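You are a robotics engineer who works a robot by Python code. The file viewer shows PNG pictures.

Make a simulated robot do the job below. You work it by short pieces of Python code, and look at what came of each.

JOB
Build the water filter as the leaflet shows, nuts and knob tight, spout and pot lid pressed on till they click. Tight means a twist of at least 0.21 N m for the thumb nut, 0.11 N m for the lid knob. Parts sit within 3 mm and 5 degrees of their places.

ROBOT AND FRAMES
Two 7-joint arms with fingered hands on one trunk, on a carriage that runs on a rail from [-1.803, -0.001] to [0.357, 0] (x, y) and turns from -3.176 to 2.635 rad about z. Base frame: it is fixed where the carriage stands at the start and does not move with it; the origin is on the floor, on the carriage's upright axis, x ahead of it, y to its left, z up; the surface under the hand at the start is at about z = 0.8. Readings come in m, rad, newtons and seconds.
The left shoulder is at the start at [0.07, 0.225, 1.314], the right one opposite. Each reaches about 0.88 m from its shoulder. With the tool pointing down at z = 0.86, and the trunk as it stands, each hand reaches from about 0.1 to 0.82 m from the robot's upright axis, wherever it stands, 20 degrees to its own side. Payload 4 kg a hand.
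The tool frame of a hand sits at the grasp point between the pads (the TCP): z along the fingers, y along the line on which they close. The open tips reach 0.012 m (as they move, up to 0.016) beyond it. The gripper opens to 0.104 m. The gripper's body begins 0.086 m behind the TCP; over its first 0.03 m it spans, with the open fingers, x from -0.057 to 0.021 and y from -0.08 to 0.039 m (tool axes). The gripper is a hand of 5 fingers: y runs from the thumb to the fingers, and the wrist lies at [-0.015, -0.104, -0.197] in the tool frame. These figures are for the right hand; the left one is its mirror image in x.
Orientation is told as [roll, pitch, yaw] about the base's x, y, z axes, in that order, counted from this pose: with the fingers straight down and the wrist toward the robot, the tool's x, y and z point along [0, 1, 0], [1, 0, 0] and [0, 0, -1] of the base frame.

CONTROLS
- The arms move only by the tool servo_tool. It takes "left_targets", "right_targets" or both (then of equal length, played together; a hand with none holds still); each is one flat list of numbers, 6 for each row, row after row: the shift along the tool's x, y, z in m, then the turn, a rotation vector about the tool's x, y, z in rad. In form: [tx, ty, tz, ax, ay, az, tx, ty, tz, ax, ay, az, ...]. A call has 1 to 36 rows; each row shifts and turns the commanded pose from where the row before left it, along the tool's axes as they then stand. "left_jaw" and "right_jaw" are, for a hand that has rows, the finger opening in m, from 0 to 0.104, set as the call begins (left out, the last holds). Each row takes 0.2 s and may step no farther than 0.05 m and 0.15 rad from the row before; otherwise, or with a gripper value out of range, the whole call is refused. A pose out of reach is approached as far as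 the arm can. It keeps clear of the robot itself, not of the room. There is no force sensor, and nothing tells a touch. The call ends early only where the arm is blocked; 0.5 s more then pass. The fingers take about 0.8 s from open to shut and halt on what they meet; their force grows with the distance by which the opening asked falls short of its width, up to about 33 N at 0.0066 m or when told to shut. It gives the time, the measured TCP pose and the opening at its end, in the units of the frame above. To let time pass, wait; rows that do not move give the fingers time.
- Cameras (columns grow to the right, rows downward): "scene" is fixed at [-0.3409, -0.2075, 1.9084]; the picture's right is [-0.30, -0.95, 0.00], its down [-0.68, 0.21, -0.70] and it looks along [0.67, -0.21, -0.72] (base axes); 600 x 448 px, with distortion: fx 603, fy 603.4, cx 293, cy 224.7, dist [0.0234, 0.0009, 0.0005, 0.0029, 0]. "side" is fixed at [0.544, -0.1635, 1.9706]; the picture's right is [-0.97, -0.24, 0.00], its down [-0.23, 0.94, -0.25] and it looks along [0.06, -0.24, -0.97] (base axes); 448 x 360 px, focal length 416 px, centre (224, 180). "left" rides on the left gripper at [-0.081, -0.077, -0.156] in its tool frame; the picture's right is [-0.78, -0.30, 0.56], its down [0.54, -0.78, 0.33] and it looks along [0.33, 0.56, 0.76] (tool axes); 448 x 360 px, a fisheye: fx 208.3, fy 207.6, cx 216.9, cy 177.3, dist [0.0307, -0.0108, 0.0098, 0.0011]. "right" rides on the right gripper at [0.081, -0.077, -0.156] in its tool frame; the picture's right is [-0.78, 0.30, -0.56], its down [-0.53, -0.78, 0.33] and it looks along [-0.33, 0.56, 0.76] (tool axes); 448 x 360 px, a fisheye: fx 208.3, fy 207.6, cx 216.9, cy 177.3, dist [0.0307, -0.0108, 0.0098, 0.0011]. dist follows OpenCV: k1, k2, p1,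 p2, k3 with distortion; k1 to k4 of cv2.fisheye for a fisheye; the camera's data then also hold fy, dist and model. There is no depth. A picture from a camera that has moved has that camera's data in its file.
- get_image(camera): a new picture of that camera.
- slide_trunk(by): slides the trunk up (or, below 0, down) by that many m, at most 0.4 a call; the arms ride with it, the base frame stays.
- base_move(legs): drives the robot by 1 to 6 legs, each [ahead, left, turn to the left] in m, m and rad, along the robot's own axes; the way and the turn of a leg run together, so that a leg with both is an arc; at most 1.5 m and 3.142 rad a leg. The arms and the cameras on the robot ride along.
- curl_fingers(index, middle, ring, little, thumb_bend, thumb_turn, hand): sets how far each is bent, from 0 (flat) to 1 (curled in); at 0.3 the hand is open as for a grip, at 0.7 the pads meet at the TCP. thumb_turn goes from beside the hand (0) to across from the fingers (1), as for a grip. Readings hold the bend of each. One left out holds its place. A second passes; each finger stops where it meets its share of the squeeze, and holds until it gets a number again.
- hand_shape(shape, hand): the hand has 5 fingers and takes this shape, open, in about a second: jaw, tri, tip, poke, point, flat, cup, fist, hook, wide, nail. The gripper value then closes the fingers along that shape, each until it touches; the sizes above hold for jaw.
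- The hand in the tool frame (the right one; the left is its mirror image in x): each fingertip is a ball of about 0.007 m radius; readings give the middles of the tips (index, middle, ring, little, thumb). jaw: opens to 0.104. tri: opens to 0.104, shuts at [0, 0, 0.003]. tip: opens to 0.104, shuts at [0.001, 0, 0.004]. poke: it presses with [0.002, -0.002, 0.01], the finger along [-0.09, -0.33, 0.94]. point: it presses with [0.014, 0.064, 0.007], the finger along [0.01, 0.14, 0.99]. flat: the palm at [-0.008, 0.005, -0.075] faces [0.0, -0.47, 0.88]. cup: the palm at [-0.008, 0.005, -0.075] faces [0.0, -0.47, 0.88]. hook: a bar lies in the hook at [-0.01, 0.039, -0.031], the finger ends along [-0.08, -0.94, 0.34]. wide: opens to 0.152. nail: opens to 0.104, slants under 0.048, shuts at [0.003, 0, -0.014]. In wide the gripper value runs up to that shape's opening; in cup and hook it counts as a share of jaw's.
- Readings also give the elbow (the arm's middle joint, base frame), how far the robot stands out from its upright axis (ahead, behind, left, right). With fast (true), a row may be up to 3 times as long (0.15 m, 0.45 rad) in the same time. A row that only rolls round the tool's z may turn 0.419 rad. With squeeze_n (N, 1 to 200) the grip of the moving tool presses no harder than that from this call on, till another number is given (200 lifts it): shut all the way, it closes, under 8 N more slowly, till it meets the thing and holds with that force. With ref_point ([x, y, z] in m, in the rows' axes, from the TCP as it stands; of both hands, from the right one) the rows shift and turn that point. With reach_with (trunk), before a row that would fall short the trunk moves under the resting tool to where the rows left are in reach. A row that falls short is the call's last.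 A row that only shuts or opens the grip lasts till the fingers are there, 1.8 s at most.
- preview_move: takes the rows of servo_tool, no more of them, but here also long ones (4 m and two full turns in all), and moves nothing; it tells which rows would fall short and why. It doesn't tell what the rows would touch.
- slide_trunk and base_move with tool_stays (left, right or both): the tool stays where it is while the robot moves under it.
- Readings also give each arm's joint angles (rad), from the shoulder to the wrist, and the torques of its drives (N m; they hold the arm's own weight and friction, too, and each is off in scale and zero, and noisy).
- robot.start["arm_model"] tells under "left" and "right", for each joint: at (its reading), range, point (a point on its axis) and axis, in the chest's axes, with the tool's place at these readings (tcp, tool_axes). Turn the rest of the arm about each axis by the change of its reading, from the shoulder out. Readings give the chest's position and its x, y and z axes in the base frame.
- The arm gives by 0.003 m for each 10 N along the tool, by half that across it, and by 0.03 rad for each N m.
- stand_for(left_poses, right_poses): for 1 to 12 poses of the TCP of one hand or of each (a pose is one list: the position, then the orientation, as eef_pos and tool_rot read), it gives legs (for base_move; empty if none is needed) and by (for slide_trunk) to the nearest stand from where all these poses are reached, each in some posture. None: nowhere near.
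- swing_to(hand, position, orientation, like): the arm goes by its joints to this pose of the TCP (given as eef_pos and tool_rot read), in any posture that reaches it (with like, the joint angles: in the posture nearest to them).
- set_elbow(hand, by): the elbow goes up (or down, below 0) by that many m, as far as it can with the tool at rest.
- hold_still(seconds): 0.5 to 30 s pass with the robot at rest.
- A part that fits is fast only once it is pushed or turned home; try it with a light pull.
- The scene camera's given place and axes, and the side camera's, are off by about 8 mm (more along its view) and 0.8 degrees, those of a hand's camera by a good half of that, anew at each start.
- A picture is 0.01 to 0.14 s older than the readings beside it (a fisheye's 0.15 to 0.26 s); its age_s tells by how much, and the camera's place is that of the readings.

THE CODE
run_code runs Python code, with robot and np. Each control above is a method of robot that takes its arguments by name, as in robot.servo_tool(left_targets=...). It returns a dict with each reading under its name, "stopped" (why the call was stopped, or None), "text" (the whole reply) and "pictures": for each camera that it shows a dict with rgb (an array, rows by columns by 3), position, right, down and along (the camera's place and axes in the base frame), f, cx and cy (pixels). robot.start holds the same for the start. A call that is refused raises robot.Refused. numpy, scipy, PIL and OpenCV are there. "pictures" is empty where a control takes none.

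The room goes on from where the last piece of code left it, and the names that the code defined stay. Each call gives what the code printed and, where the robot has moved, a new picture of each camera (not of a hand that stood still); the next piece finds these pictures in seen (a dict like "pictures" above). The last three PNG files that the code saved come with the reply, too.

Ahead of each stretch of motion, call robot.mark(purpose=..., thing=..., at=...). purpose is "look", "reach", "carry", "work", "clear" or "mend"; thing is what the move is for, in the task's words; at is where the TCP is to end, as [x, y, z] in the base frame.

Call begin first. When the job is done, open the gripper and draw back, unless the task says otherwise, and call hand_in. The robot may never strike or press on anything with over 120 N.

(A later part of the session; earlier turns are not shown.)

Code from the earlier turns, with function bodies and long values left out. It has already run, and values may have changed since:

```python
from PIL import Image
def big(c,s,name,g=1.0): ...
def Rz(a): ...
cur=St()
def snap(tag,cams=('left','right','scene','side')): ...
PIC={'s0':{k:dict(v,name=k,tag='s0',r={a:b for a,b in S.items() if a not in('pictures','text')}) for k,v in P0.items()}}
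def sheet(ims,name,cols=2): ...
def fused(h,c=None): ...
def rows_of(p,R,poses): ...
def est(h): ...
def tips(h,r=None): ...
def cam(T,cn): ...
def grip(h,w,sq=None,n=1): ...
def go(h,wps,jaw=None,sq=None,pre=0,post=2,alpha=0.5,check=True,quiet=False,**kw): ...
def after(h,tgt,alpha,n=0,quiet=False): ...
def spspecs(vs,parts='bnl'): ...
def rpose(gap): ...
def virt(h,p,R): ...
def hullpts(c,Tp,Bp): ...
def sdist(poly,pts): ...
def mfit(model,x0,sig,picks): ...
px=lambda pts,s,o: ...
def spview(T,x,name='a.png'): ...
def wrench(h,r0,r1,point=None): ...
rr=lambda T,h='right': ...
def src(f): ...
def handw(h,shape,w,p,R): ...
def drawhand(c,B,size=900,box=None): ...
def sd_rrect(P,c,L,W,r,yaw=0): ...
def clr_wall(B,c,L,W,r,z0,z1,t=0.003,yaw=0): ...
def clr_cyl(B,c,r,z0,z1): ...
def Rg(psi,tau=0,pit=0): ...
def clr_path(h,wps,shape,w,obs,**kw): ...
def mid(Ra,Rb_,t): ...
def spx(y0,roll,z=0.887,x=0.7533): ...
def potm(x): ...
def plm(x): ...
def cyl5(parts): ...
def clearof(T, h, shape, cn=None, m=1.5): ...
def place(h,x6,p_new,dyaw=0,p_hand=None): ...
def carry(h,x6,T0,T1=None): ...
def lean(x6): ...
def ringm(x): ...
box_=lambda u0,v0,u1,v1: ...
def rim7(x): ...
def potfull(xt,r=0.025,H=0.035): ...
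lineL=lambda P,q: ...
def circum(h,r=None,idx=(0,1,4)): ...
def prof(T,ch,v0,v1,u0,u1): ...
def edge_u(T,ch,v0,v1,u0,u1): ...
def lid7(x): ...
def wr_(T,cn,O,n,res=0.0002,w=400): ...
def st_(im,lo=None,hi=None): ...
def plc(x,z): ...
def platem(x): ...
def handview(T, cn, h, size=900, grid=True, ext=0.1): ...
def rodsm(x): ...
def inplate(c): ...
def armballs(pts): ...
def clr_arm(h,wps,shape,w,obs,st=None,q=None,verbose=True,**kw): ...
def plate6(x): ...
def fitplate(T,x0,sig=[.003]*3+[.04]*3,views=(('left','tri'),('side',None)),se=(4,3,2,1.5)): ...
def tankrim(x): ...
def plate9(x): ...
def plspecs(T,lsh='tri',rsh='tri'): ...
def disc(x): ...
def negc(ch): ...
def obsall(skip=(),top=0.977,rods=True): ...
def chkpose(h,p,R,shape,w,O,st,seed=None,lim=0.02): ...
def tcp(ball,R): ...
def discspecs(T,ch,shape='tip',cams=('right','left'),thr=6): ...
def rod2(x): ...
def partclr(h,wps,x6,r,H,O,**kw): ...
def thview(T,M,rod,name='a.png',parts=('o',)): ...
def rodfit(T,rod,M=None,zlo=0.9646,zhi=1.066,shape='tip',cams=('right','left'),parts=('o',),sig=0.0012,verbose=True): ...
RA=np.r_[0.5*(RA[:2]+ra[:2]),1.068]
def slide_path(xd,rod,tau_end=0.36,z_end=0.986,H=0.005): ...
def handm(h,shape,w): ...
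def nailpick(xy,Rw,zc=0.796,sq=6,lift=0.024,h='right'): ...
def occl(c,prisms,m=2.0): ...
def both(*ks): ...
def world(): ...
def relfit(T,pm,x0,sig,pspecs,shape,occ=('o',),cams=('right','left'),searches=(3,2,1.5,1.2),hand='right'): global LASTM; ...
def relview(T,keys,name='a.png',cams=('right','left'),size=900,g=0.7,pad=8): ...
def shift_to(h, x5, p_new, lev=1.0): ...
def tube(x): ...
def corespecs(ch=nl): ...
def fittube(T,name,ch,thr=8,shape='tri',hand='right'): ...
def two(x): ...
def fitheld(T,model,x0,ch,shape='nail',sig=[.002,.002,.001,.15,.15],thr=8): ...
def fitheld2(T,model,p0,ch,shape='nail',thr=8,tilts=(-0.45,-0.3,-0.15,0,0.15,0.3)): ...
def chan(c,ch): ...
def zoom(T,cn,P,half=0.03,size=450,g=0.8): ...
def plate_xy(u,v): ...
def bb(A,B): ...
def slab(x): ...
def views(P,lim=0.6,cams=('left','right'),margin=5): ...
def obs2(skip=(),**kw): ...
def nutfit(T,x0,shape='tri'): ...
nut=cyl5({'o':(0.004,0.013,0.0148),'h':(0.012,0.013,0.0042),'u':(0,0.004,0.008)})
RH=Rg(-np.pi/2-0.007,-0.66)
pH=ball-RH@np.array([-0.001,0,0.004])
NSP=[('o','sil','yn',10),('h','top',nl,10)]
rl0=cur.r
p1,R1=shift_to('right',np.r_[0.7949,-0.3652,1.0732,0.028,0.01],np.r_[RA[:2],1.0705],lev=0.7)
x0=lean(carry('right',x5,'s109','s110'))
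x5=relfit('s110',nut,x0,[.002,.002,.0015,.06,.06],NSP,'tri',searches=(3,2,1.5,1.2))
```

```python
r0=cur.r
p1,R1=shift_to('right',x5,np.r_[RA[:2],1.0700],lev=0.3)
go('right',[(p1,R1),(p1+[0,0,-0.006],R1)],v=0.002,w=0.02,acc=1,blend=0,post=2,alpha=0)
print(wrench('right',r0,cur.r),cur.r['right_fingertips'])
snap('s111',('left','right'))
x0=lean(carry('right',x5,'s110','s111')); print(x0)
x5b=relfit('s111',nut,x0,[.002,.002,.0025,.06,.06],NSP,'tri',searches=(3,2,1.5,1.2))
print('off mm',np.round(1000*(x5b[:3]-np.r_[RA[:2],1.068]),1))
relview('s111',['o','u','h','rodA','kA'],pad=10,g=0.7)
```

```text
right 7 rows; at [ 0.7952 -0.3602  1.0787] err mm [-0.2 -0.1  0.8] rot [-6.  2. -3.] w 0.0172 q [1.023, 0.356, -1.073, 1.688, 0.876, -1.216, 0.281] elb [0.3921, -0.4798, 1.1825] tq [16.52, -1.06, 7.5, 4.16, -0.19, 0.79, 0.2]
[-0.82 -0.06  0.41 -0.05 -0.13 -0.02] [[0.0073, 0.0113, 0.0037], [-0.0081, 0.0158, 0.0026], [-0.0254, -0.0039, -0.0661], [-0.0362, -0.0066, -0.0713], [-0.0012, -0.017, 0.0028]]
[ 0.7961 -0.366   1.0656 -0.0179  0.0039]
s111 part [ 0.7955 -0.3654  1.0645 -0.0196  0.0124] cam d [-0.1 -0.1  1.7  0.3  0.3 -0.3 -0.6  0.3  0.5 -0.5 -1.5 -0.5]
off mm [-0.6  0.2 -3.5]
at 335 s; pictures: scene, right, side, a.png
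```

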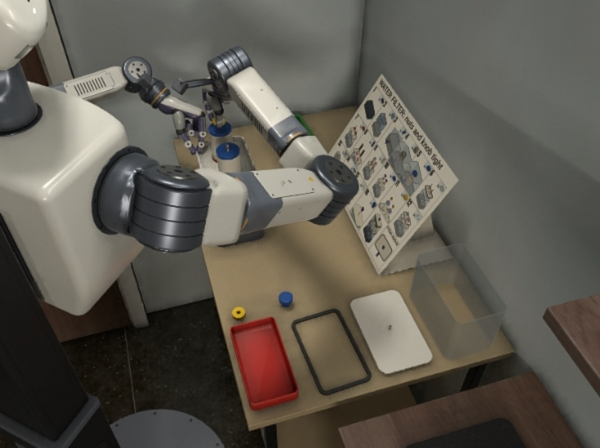

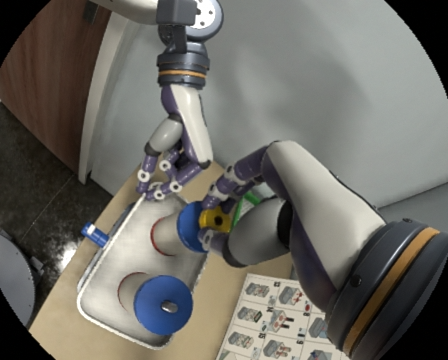

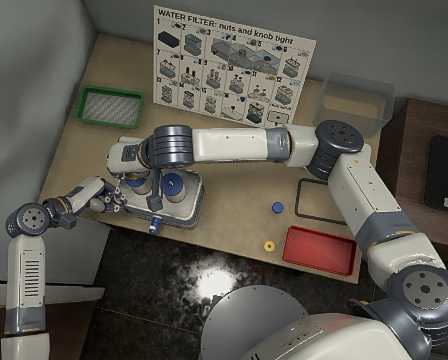

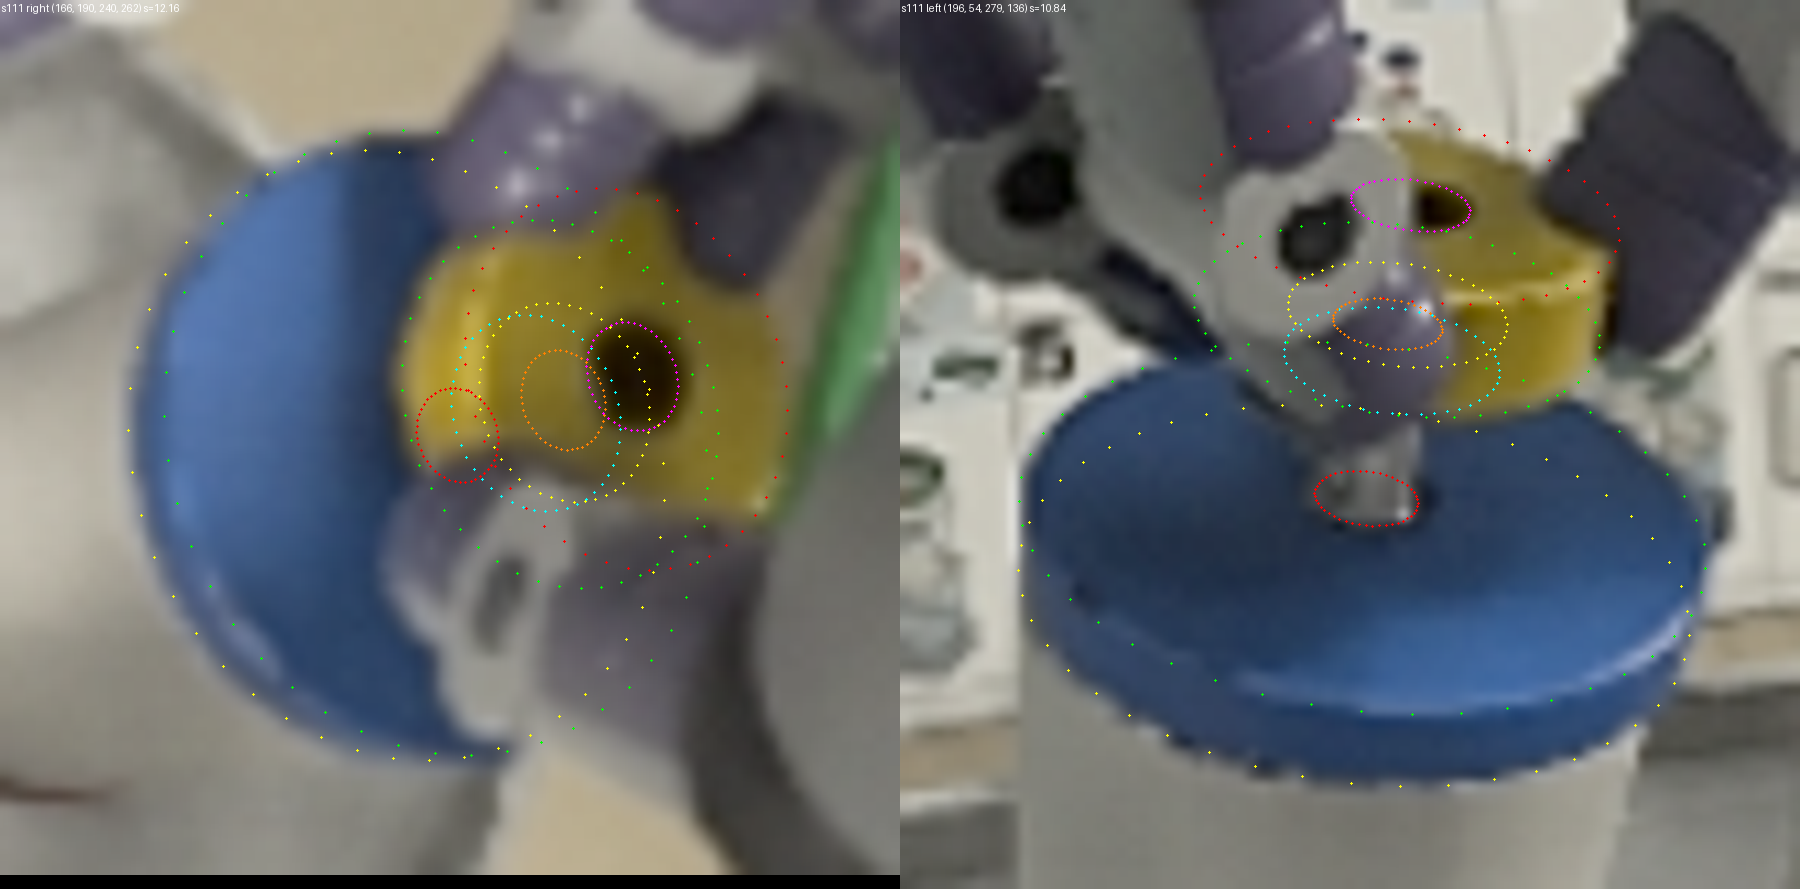

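```python
p,R=est('right')
go('right',[(p+[0.0004,0,-0.007],R)],v=0.002,acc=1,blend=0,post=2,alpha=0)
print(wrench('right',r0,cur.r),cur.r['right_fingertips'])
snap('s112',('left','right'))
x0=lean(carry('right',x5b,'s111','s112')); print(x0)
x5c=relfit('s112',nut,x0,[.002,.002,.0025,.06,.06],NSP,'tri',searches=(3,2,1.5,1.2))
print('off mm',np.round(1000*(x5c[:3]-np.r_[RA[:2],1.068]),1))
relview('s112',['o','h','rodA','kA'],pad=10,g=0.7)
```

```text
right 6 rows; at [ 0.7952 -0.3609  1.0717] err mm [-0.6 -0.8  0.8] rot [-5.  2. -3.] w 0.0175 q [1.012, 0.356, -1.077, 1.679, 0.869, -1.204, 0.276] elb [0.3915, -0.4778, 1.1817] tq [16.35, -1.65, 7.97, 4.23, -0.18, 0.88, 0.26]
[-0.45  0.12  1.   -0.03 -0.09 -0.07] [[0.0077, 0.0116, 0.0029], [-0.0078, 0.0151, 0.0034], [-0.0254, -0.0039, -0.0661], [-0.0362, -0.0066, -0.0713], [-0.0002, -0.0159, 0.0025]]
[ 0.7955 -0.366   1.0575 -0.0194  0.012 ]
s112 part [ 0.796  -0.3655  1.0581 -0.0146  0.0123] cam d [-0.6 -0.1  1.4  0.4  0.9 -0.4 -0.5  0.3  0.6 -0.6 -1.4 -0.6]
off mm [-0.1  0.  -9.9]
at 336 s; pictures: scene, right, side, a.png
```

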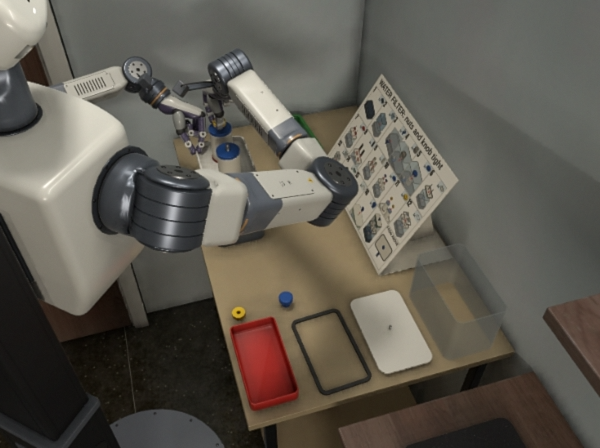

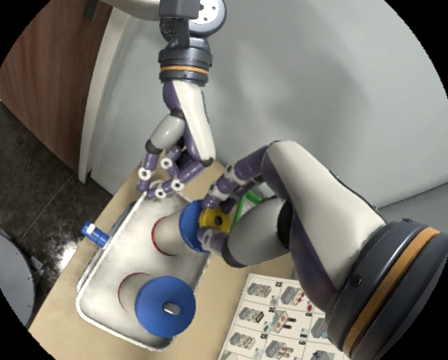

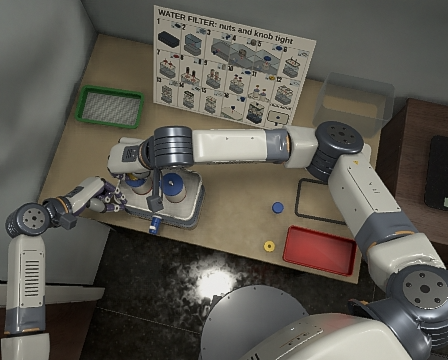

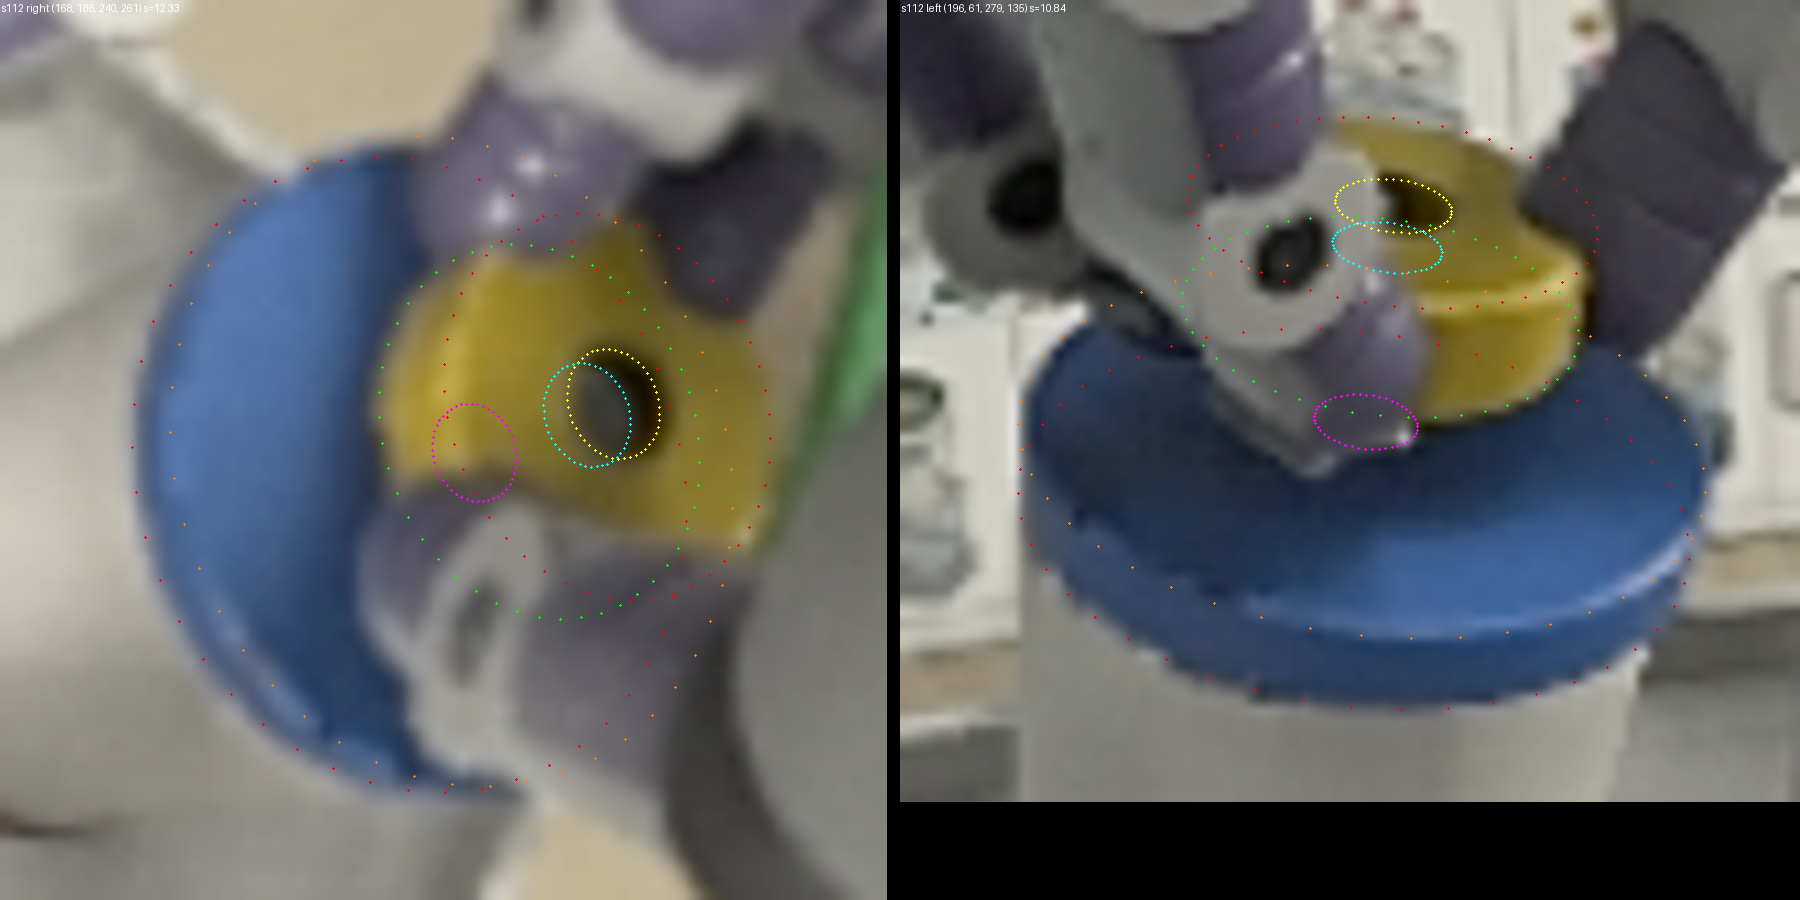

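```python
p,R=est('right')
go('right',[(p+[0,0,-0.0065],R)],v=0.002,acc=1,blend=0,post=2,alpha=0)
print(wrench('right',r0,cur.r),cur.r['right_fingertips'])
snap('s113',('left','right'))
x0=lean(carry('right',x5c,'s112','s113')); print(x0)
x5d=relfit('s113',nut,x0,[.002,.002,.0025,.06,.06],NSP,'tri',searches=(3,2,1.5,1.2))
print('off mm',np.round(1000*(x5d[:3]-np.r_[RA[:2],1.0513]),1))
relview('s113',['o','h','rodA','kA'],pad=10,g=0.7)
```

```text
right 6 rows; at [ 0.7965 -0.3597  1.0682] err mm [0.7 0.4 3.9] rot [-6. -0. -1.] w 0.0169 q [1.007, 0.353, -1.08, 1.674, 0.864, -1.196, 0.272] elb [0.391, -0.4757, 1.1782] tq [14.56, -1.41, 5.77, 1.92, -0.36, 0.65, 0.16]
[ 3.9  -0.76 -6.    0.03  0.1   0.04] [[0.0087, 0.0099, 0.0035], [-0.0099, 0.0151, 0.0026], [-0.0254, -0.0039, -0.0661], [-0.0362, -0.0066, -0.0713], [-0.0003, -0.0157, 0.0014]]
[ 0.7973 -0.3644  1.0546 -0.0154  0.0101]
s113 part [ 0.7965 -0.3645  1.0571  0.0257 -0.0282] cam d [-0.   0.3  0.9  0.5 -0.1  0.2 -0.   0.2  0.7  0.2 -2.2 -0.3]
off mm [0.4 1.1 5.8]
at 338 s; pictures: scene, right, side, a.png
```

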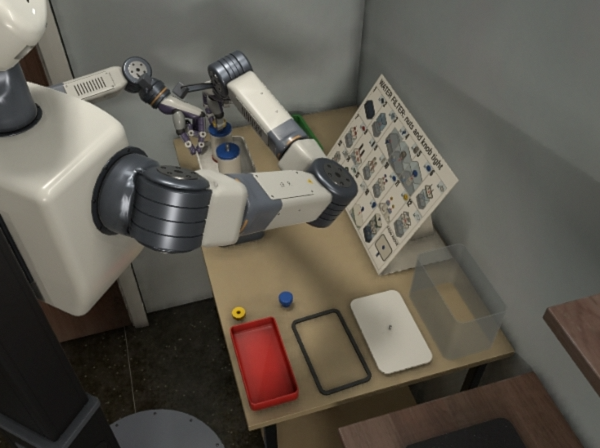

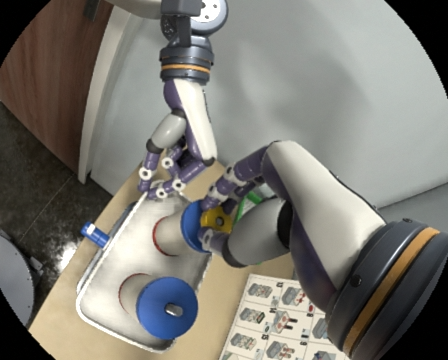

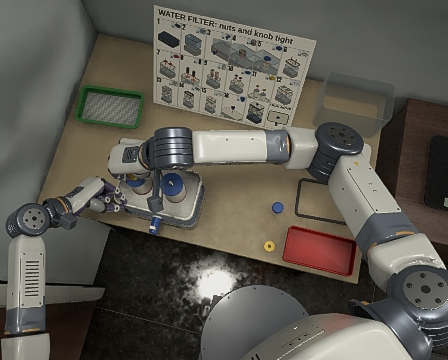

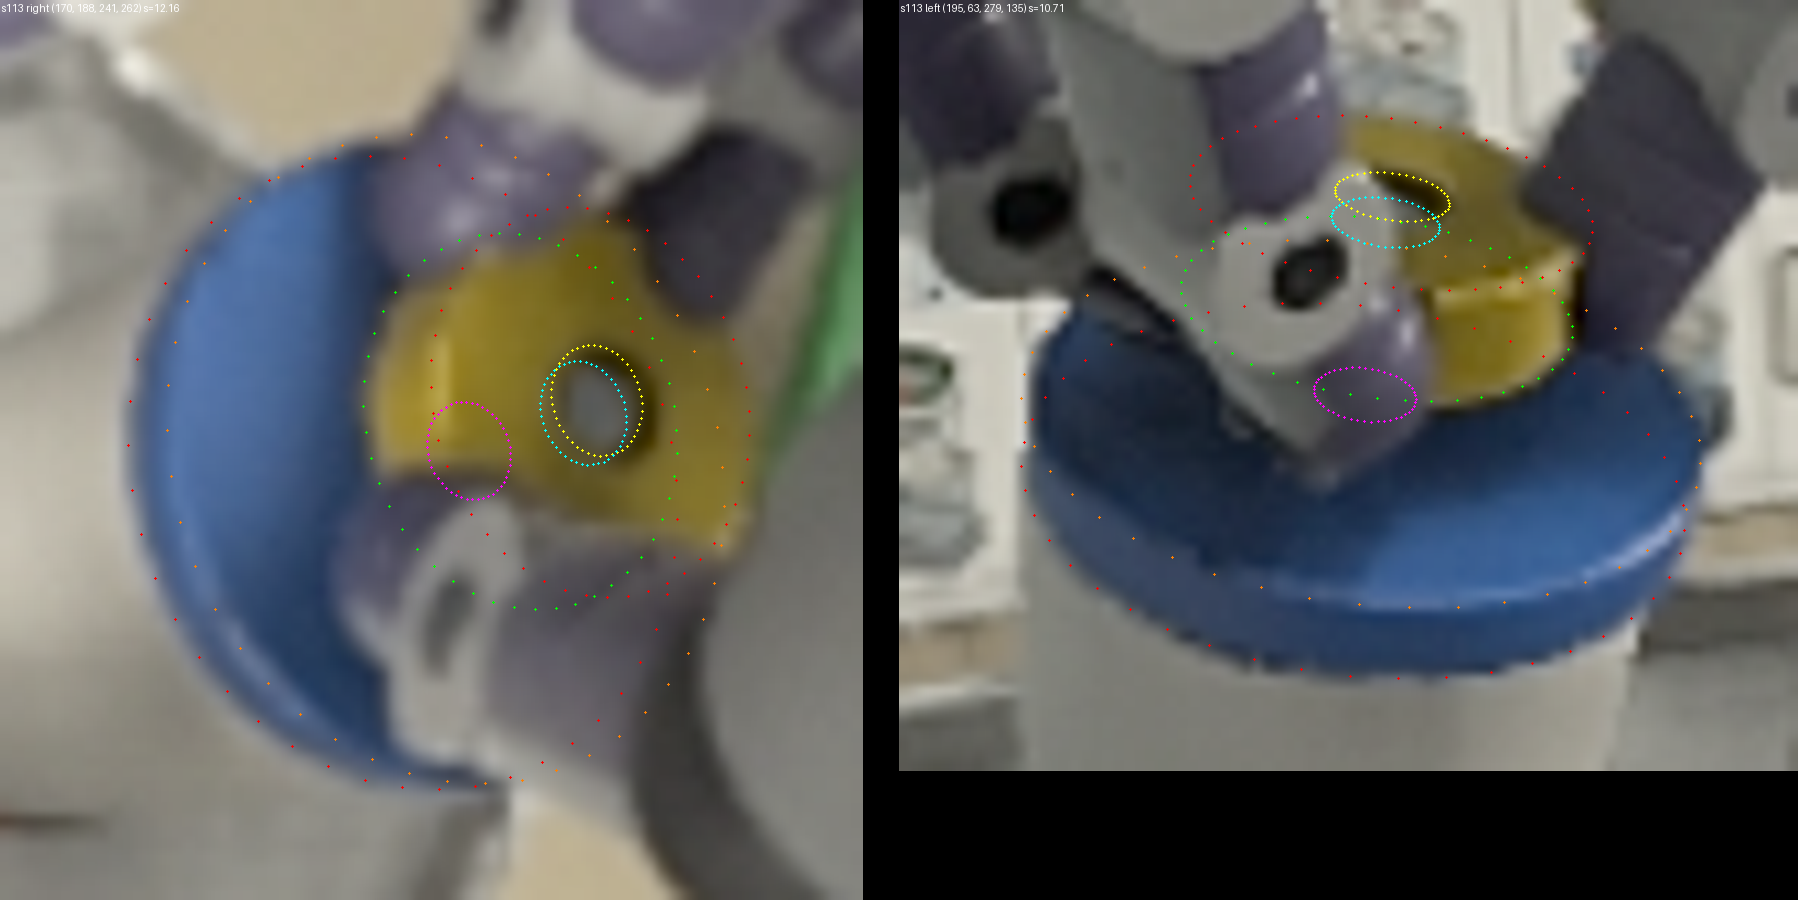

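```python
def arc(h,P,dpsi,dz=0,n=6,p0=None):
    p,R=p0 or est(h); c=np.r_[P[:2],p[2]]
    return [(c+Rz(dpsi*t)@(p-c)+[0,0,dz*t],Rz(dpsi*t)@R) for t in np.linspace(0,1,n+1)[1:]]
def psi_of(R): return np.arctan2(R[1,1],R[0,1])
robot.mark(purpose='work',thing='first thumb nut',at=[0.796,-0.366,1.066])
rs=cur.r; p,R=est('right'); print(p,psi_of(R),fused('right')[0])
go('right',arc('right',np.array(RA[:2])+[-0.0003,0.0002],-1.05-psi_of(R),dz=0.001),w=0.12,blend=0,post=2,alpha=0)
print(cur.r['right_fingertips'],cur.r['left_joint torques'],wrench('left',rs,cur.r))
snap('s114',('left','right'))
x5e=relfit('s114',nut,np.r_[RA[:2],1.056,0,0],[.001,.001,.0025,.03,.03],NSP,'tri',searches=(3,2,1.5,1.2))
print('off mm',np.round(1000*(x5e[:3]-np.r_[RA[:2],1.0513]),1))
relview('s114',['o','h','rodA','kA'],pad=10,g=0.7)
```

```text
[ 0.7958 -0.3601  1.0644] 0.09503338346657524 [ 0.7965 -0.3597  1.0682]
right 13 rows; at [ 0.8013 -0.3627  1.0678] err mm [0.7 0.5 2.4] rot [-2. -4.  4.] w 0.0166 q [0.96, 0.061, -1.105, 1.599, 0.199, -1.843, 1.326] elb [0.4594, -0.4072, 1.1598] tq [13.98, -2.61, 5.61, 2.6, -0.59, 0.03, 0.19]
[[0.0094, 0.0098, 0.0038], [-0.0096, 0.0154, 0.0028], [-0.0254, -0.0039, -0.0661], [-0.0362, -0.0066, -0.0713], [-0.0003, -0.0157, 0.0014]] [18.45, 3.17, 5.67, 4.23, 1.48, 0.35, 0.25] [ 0.96  0.    0.34  0.07 -0.06  0.17]
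s114 part [ 0.7959 -0.3654  1.0563  0.0153 -0.0131] cam d [ 0.1  0.1  1.3 -0.2 -0.3 -0.3 -0.3 -0.4  0.4  0.6 -0.3  0.2]
off mm [-0.3  0.2  5. ]
at 340 s; pictures: scene, right, side, a.png
```

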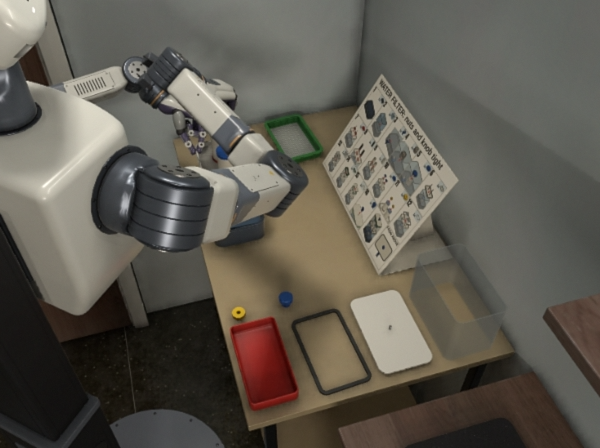

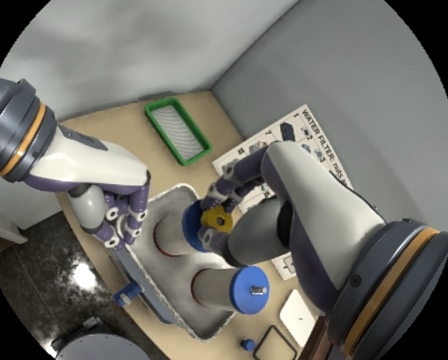

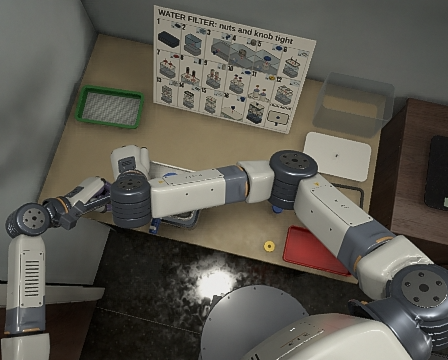

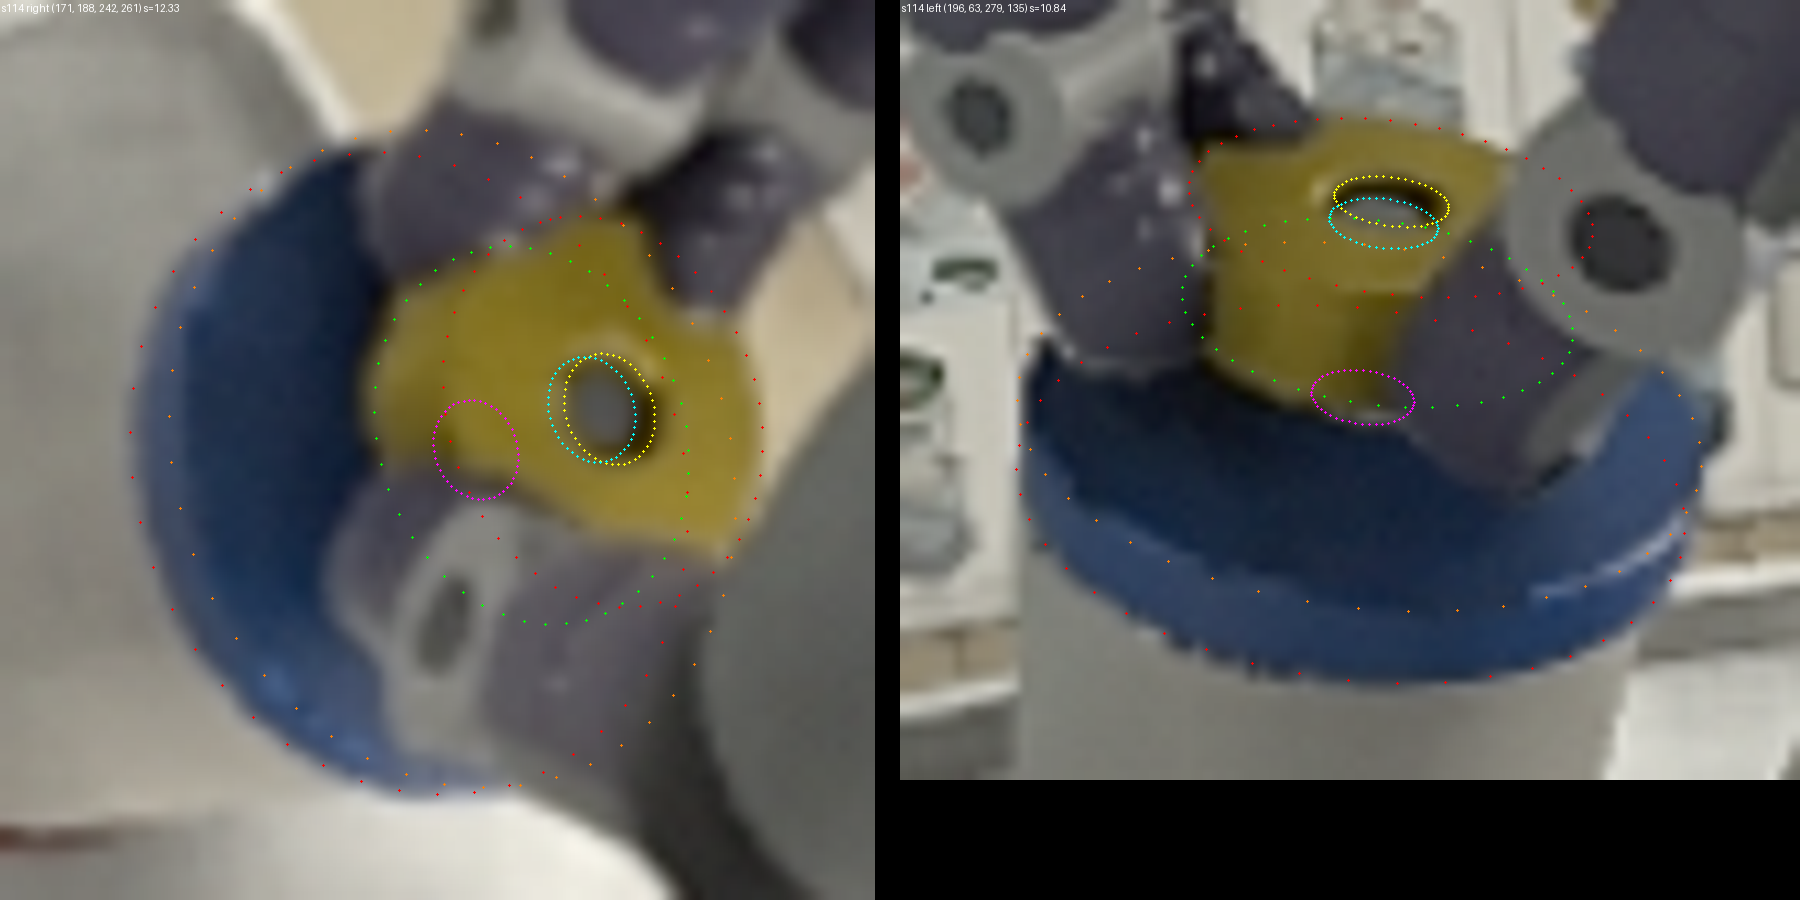

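```python
grip('right',0.046,n=2)
snap('s115',('left','right'))
x5e=relfit('s115',nut,np.r_[RA[:2],1.056,0,0],[.001,.001,.0025,.03,.03],NSP,'tri',searches=(3,2,1.5,1.2))
print('off mm',np.round(1000*(x5e[:3]-np.r_[RA[:2],1.0513]),1), fused('right')[0], est('right')[0])
relview('s115',['o','h','rodA','kA'],pad=10,g=0.7)
```

```text
right grip w 0.0465 tips [[0.0091, 0.0302, 0.005], [-0.009, 0.0299, 0.004], [-0.0248, -0.0069, -0.0564], [-0.0355, -0.008, -0.0623], [0.0, -0.0312, 0.0028]] bend [0.52, 0.52, 0.95, 0.97, 0.5, 1.0] pos [0.802, -0.3641, 1.0656] None
s115 part [ 0.7965 -0.3649  1.0562  0.0054 -0.0062] cam d [ 0.3 -0.1  1.5 -0.6  0.3  1.1 -0.4 -0.2  0.4  0.4 -0.3  0.2]
off mm [0.4 0.7 4.9] [ 0.8017 -0.364   1.0658] [ 0.8006 -0.3632  1.0654]
at 342 s; pictures: scene, right, side, a.png
```

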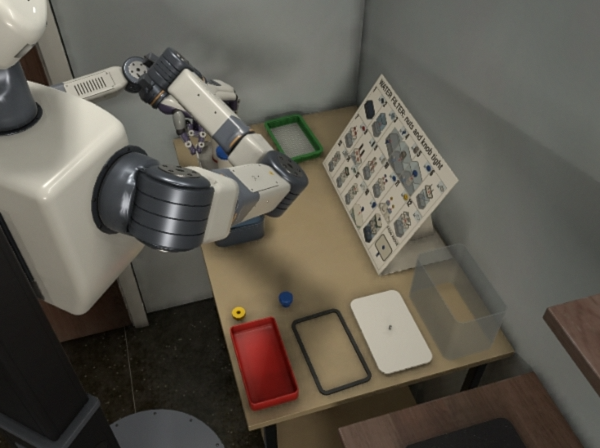

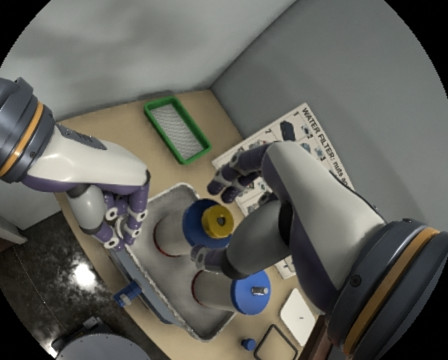

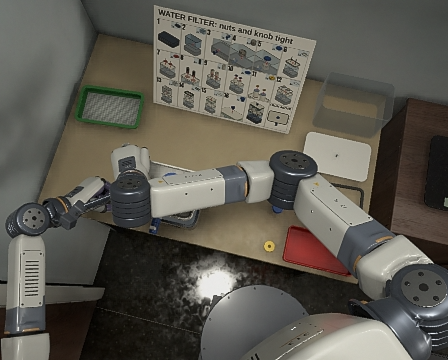

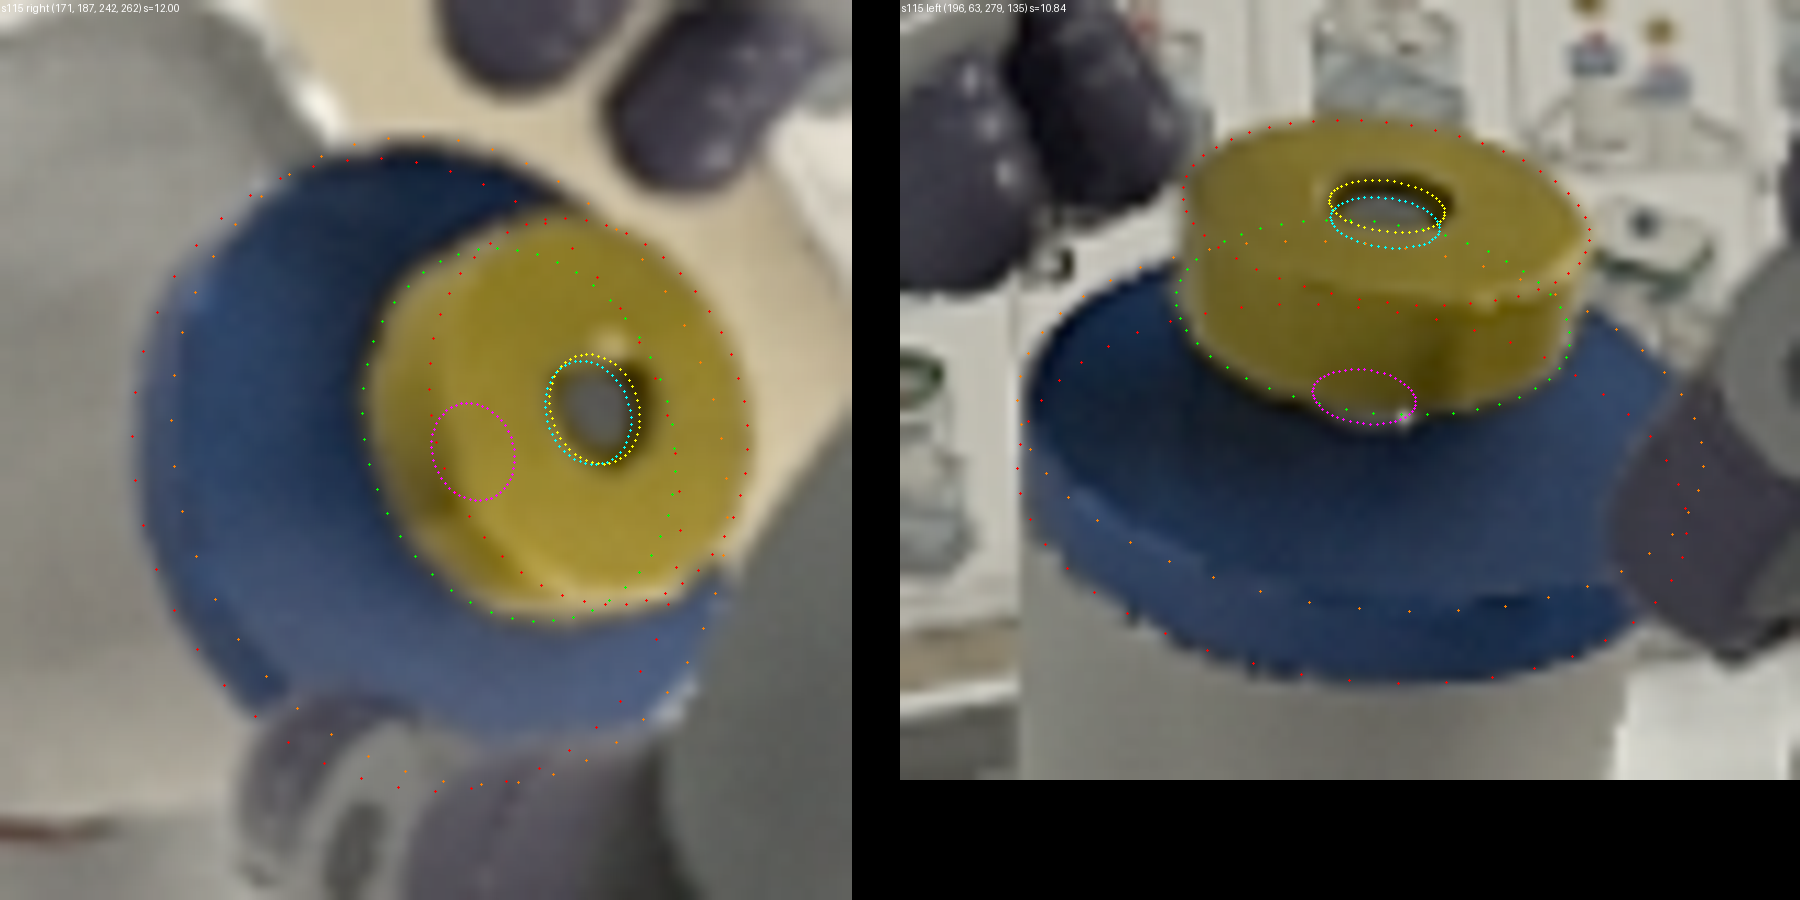

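```python
def seq(h,ps,jaw=None,sq=None,alpha=0,quiet=False):
    # ps: list of poses, one per row (pure rolls may be larger)
    p,R=est(h); rows=np.array(rows_of(p,R,ps)).reshape(-1,6); rows[np.abs(rows)<2e-6]=0; rows=[float(v) for v in rows.ravel()]
    t=robot.preview_move(**{h+'_targets':rows})['text']
    if not t.startswith('every row is in reach'): print('PREVIEW',t[:500]); raise RuntimeError('reach')
    a={h+'_targets':rows}
    if jaw is not None: a[h+'_jaw']=float(jaw)
    if sq is not None: a['squeeze_n']=sq
    cur.r=robot.servo_tool(**a); return after(h,ps[-1],alpha,len(ps),quiet)
def backswing(P,z,psi1,h='right',step=0.28,jaw=None):
    p,R=est(h); s0=psi_of(R); d=np.sign(psi1-s0); pc=np.r_[P[:2],z]
    ps=[(p+(pc-p)*0.5,mid(R,Rg(s0+d*0.2),0.4)),(pc,Rg(s0+d*0.2))]; rest=psi1-s0-d*0.2
    n=int(np.ceil(abs(rest)/step))+1; w_=np.minimum(1,(n-np.arange(n))*0.4); w_=np.cumsum(w_)/w_.sum()
    ps+=[(pc,Rg(s0+d*0.2+rest*t)) for t in w_]; ps+=[ps[-1]]
    return seq(h,ps,jaw=jaw,alpha=0.5)
backswing(RA,1.0680,1.5)
print(cur.r['right_fingertips'],[l for l in cur.r['text'].split('\n') if 'allow' in l])
snap('s116',('left','right'))
x5e=relfit('s116',nut,np.r_[RA[:2],1.056,0,0],[.001,.001,.0025,.03,.03],NSP,'tri',searches=(3,2,1.5,1.2))
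print('off mm',np.round(1000*(x5e[:3]-np.r_[RA[:2],1.0513]),1), fused('right')[0], est('right')[0])
relview('s116',['o','h','rodA','kA'],pad=10,g=0.7)
```

```text
right 13 rows; at [ 0.7971 -0.366   1.0684] err mm [ 1.  -0.4  0.4] rot [ 1. -1.  2.] w 0.0465 q [1.216, 0.063, -1.049, 0.887, 1.63, -1.667, -1.489] elb [0.4862, -0.4362, 1.2381] tq [19.95, -2.33, 5.93, 3.52, 0.68, 0.02, 0.18]
[[0.0091, 0.0302, 0.005], [-0.009, 0.0299, 0.004], [-0.0248, -0.0069, -0.0564], [-0.0355, -0.008, -0.0623], [0.0, -0.0312, 0.0028]] ["right joints allow a turn about the tool's z of: [4.189, -0.524]"]
s116 part [ 0.7961 -0.3649  1.056  -0.0131 -0.0016] cam d [ 0.  -1.5  0.6 -2.3 -0.6  2.4 -0.   0.3  0.4  0.1 -0.4 -0.3]
off mm [-0.1  0.6  4.7] [ 0.7971 -0.366   1.0684] [ 0.7966 -0.3658  1.0682]
at 344 s; pictures: scene, right, side, a.png
```

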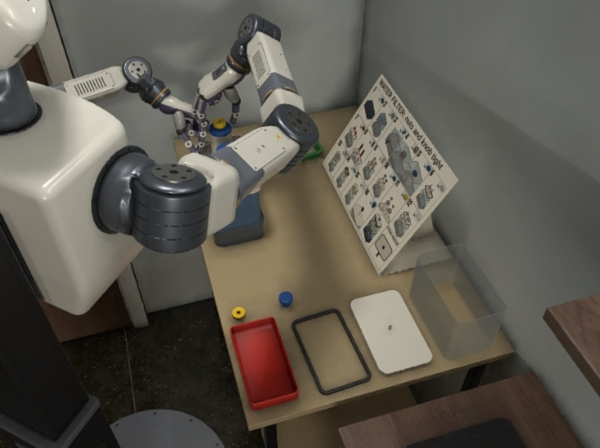

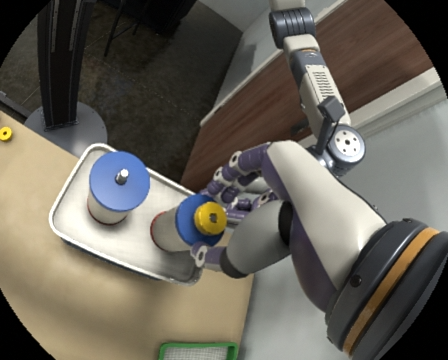

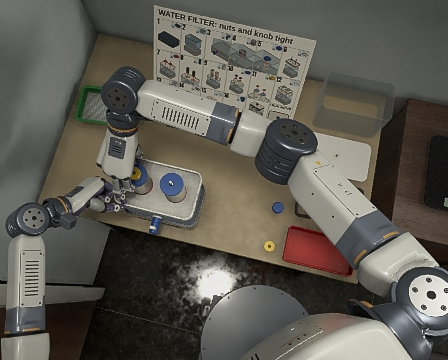

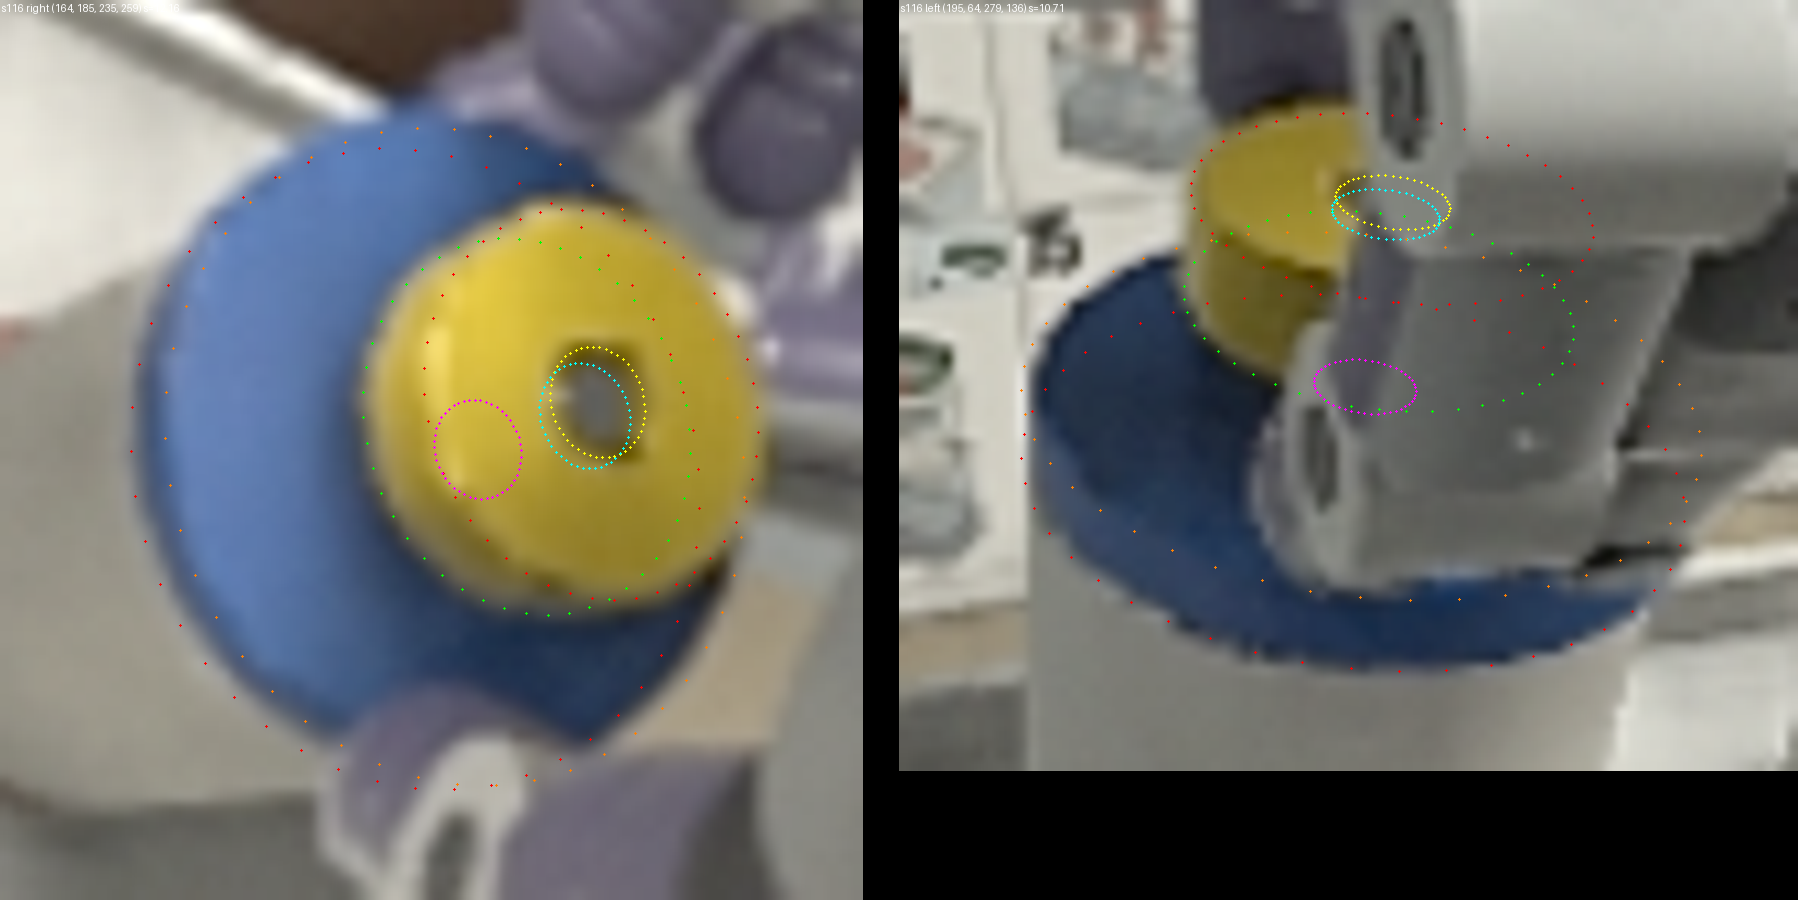

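```python
grip('right',0.0,sq=12,n=1)
rs=cur.r; p,R=est('right')
go('right',arc('right',RA,-1.05-psi_of(R),dz=-0.0018),w=0.14,blend=0,post=2,alpha=0)
print(cur.r['right_fingertips'],cur.r['left_joint torques'],wrench('left',rs,cur.r))
snap('s117',('left','right'))
x5e=relfit('s117',nut,np.r_[RA[:2],1.0545,0,0],[.001,.001,.0025,.02,.02],NSP,'tri',searches=(3,2,1.5,1.2))
print('off mm',np.round(1000*(x5e[:3]-np.r_[RA[:2],1.0513]),1), fused('right')[0], est('right')[0])
relview('s117',['o','h','rodA','kA'],pad=10,g=0.7)
```

```text
right grip w 0.0241 tips [[0.0092, 0.0175, 0.0039], [-0.0076, 0.017, 0.0038], [-0.0246, -0.0067, -0.0579], [-0.0364, -0.008, -0.0634], [-0.0001, -0.0199, 0.0034]] bend [0.62, 0.63, 0.97, 0.98, 0.6, 1.0] pos [0.7979, -0.3661, 1.0675] None
right 22 rows; at [ 0.7945 -0.3673  1.0681] err mm [-1.1 -1.6  1.7] rot [-2. -9. -4.] w 0.0163 q [0.981, 0.087, -1.098, 1.609, 0.272, -1.847, 1.34] elb [0.458, -0.416, 1.162] tq [14.81, -4.19, 5.24, 3.59, -0.26, 0.4, 0.29]
[[0.0078, 0.014, 0.0038], [-0.0086, 0.0112, 0.0033], [-0.0248, -0.0048, -0.0666], [-0.0359, -0.006, -0.0692], [-0.002, -0.0154, 0.0028]] [17.7, 1.44, 5.37, 3.94, 1.22, 0.59, 0.19] [-1.94 -2.3  -0.74 -0.01 -0.04 -0.06]
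s117 part [ 0.7965 -0.3651  1.0554 -0.0099  0.0029] cam d [ 0.2  0.3  1.2  0.6  0.3 -0.4 -0.3  0.1  0.3  0.9 -0.   0. ]
off mm [0.4 0.5 4.1] [ 0.7945 -0.3673  1.0681] [ 0.7956 -0.3657  1.0664]
at 350 s; pictures: scene, right, side, a.png
```

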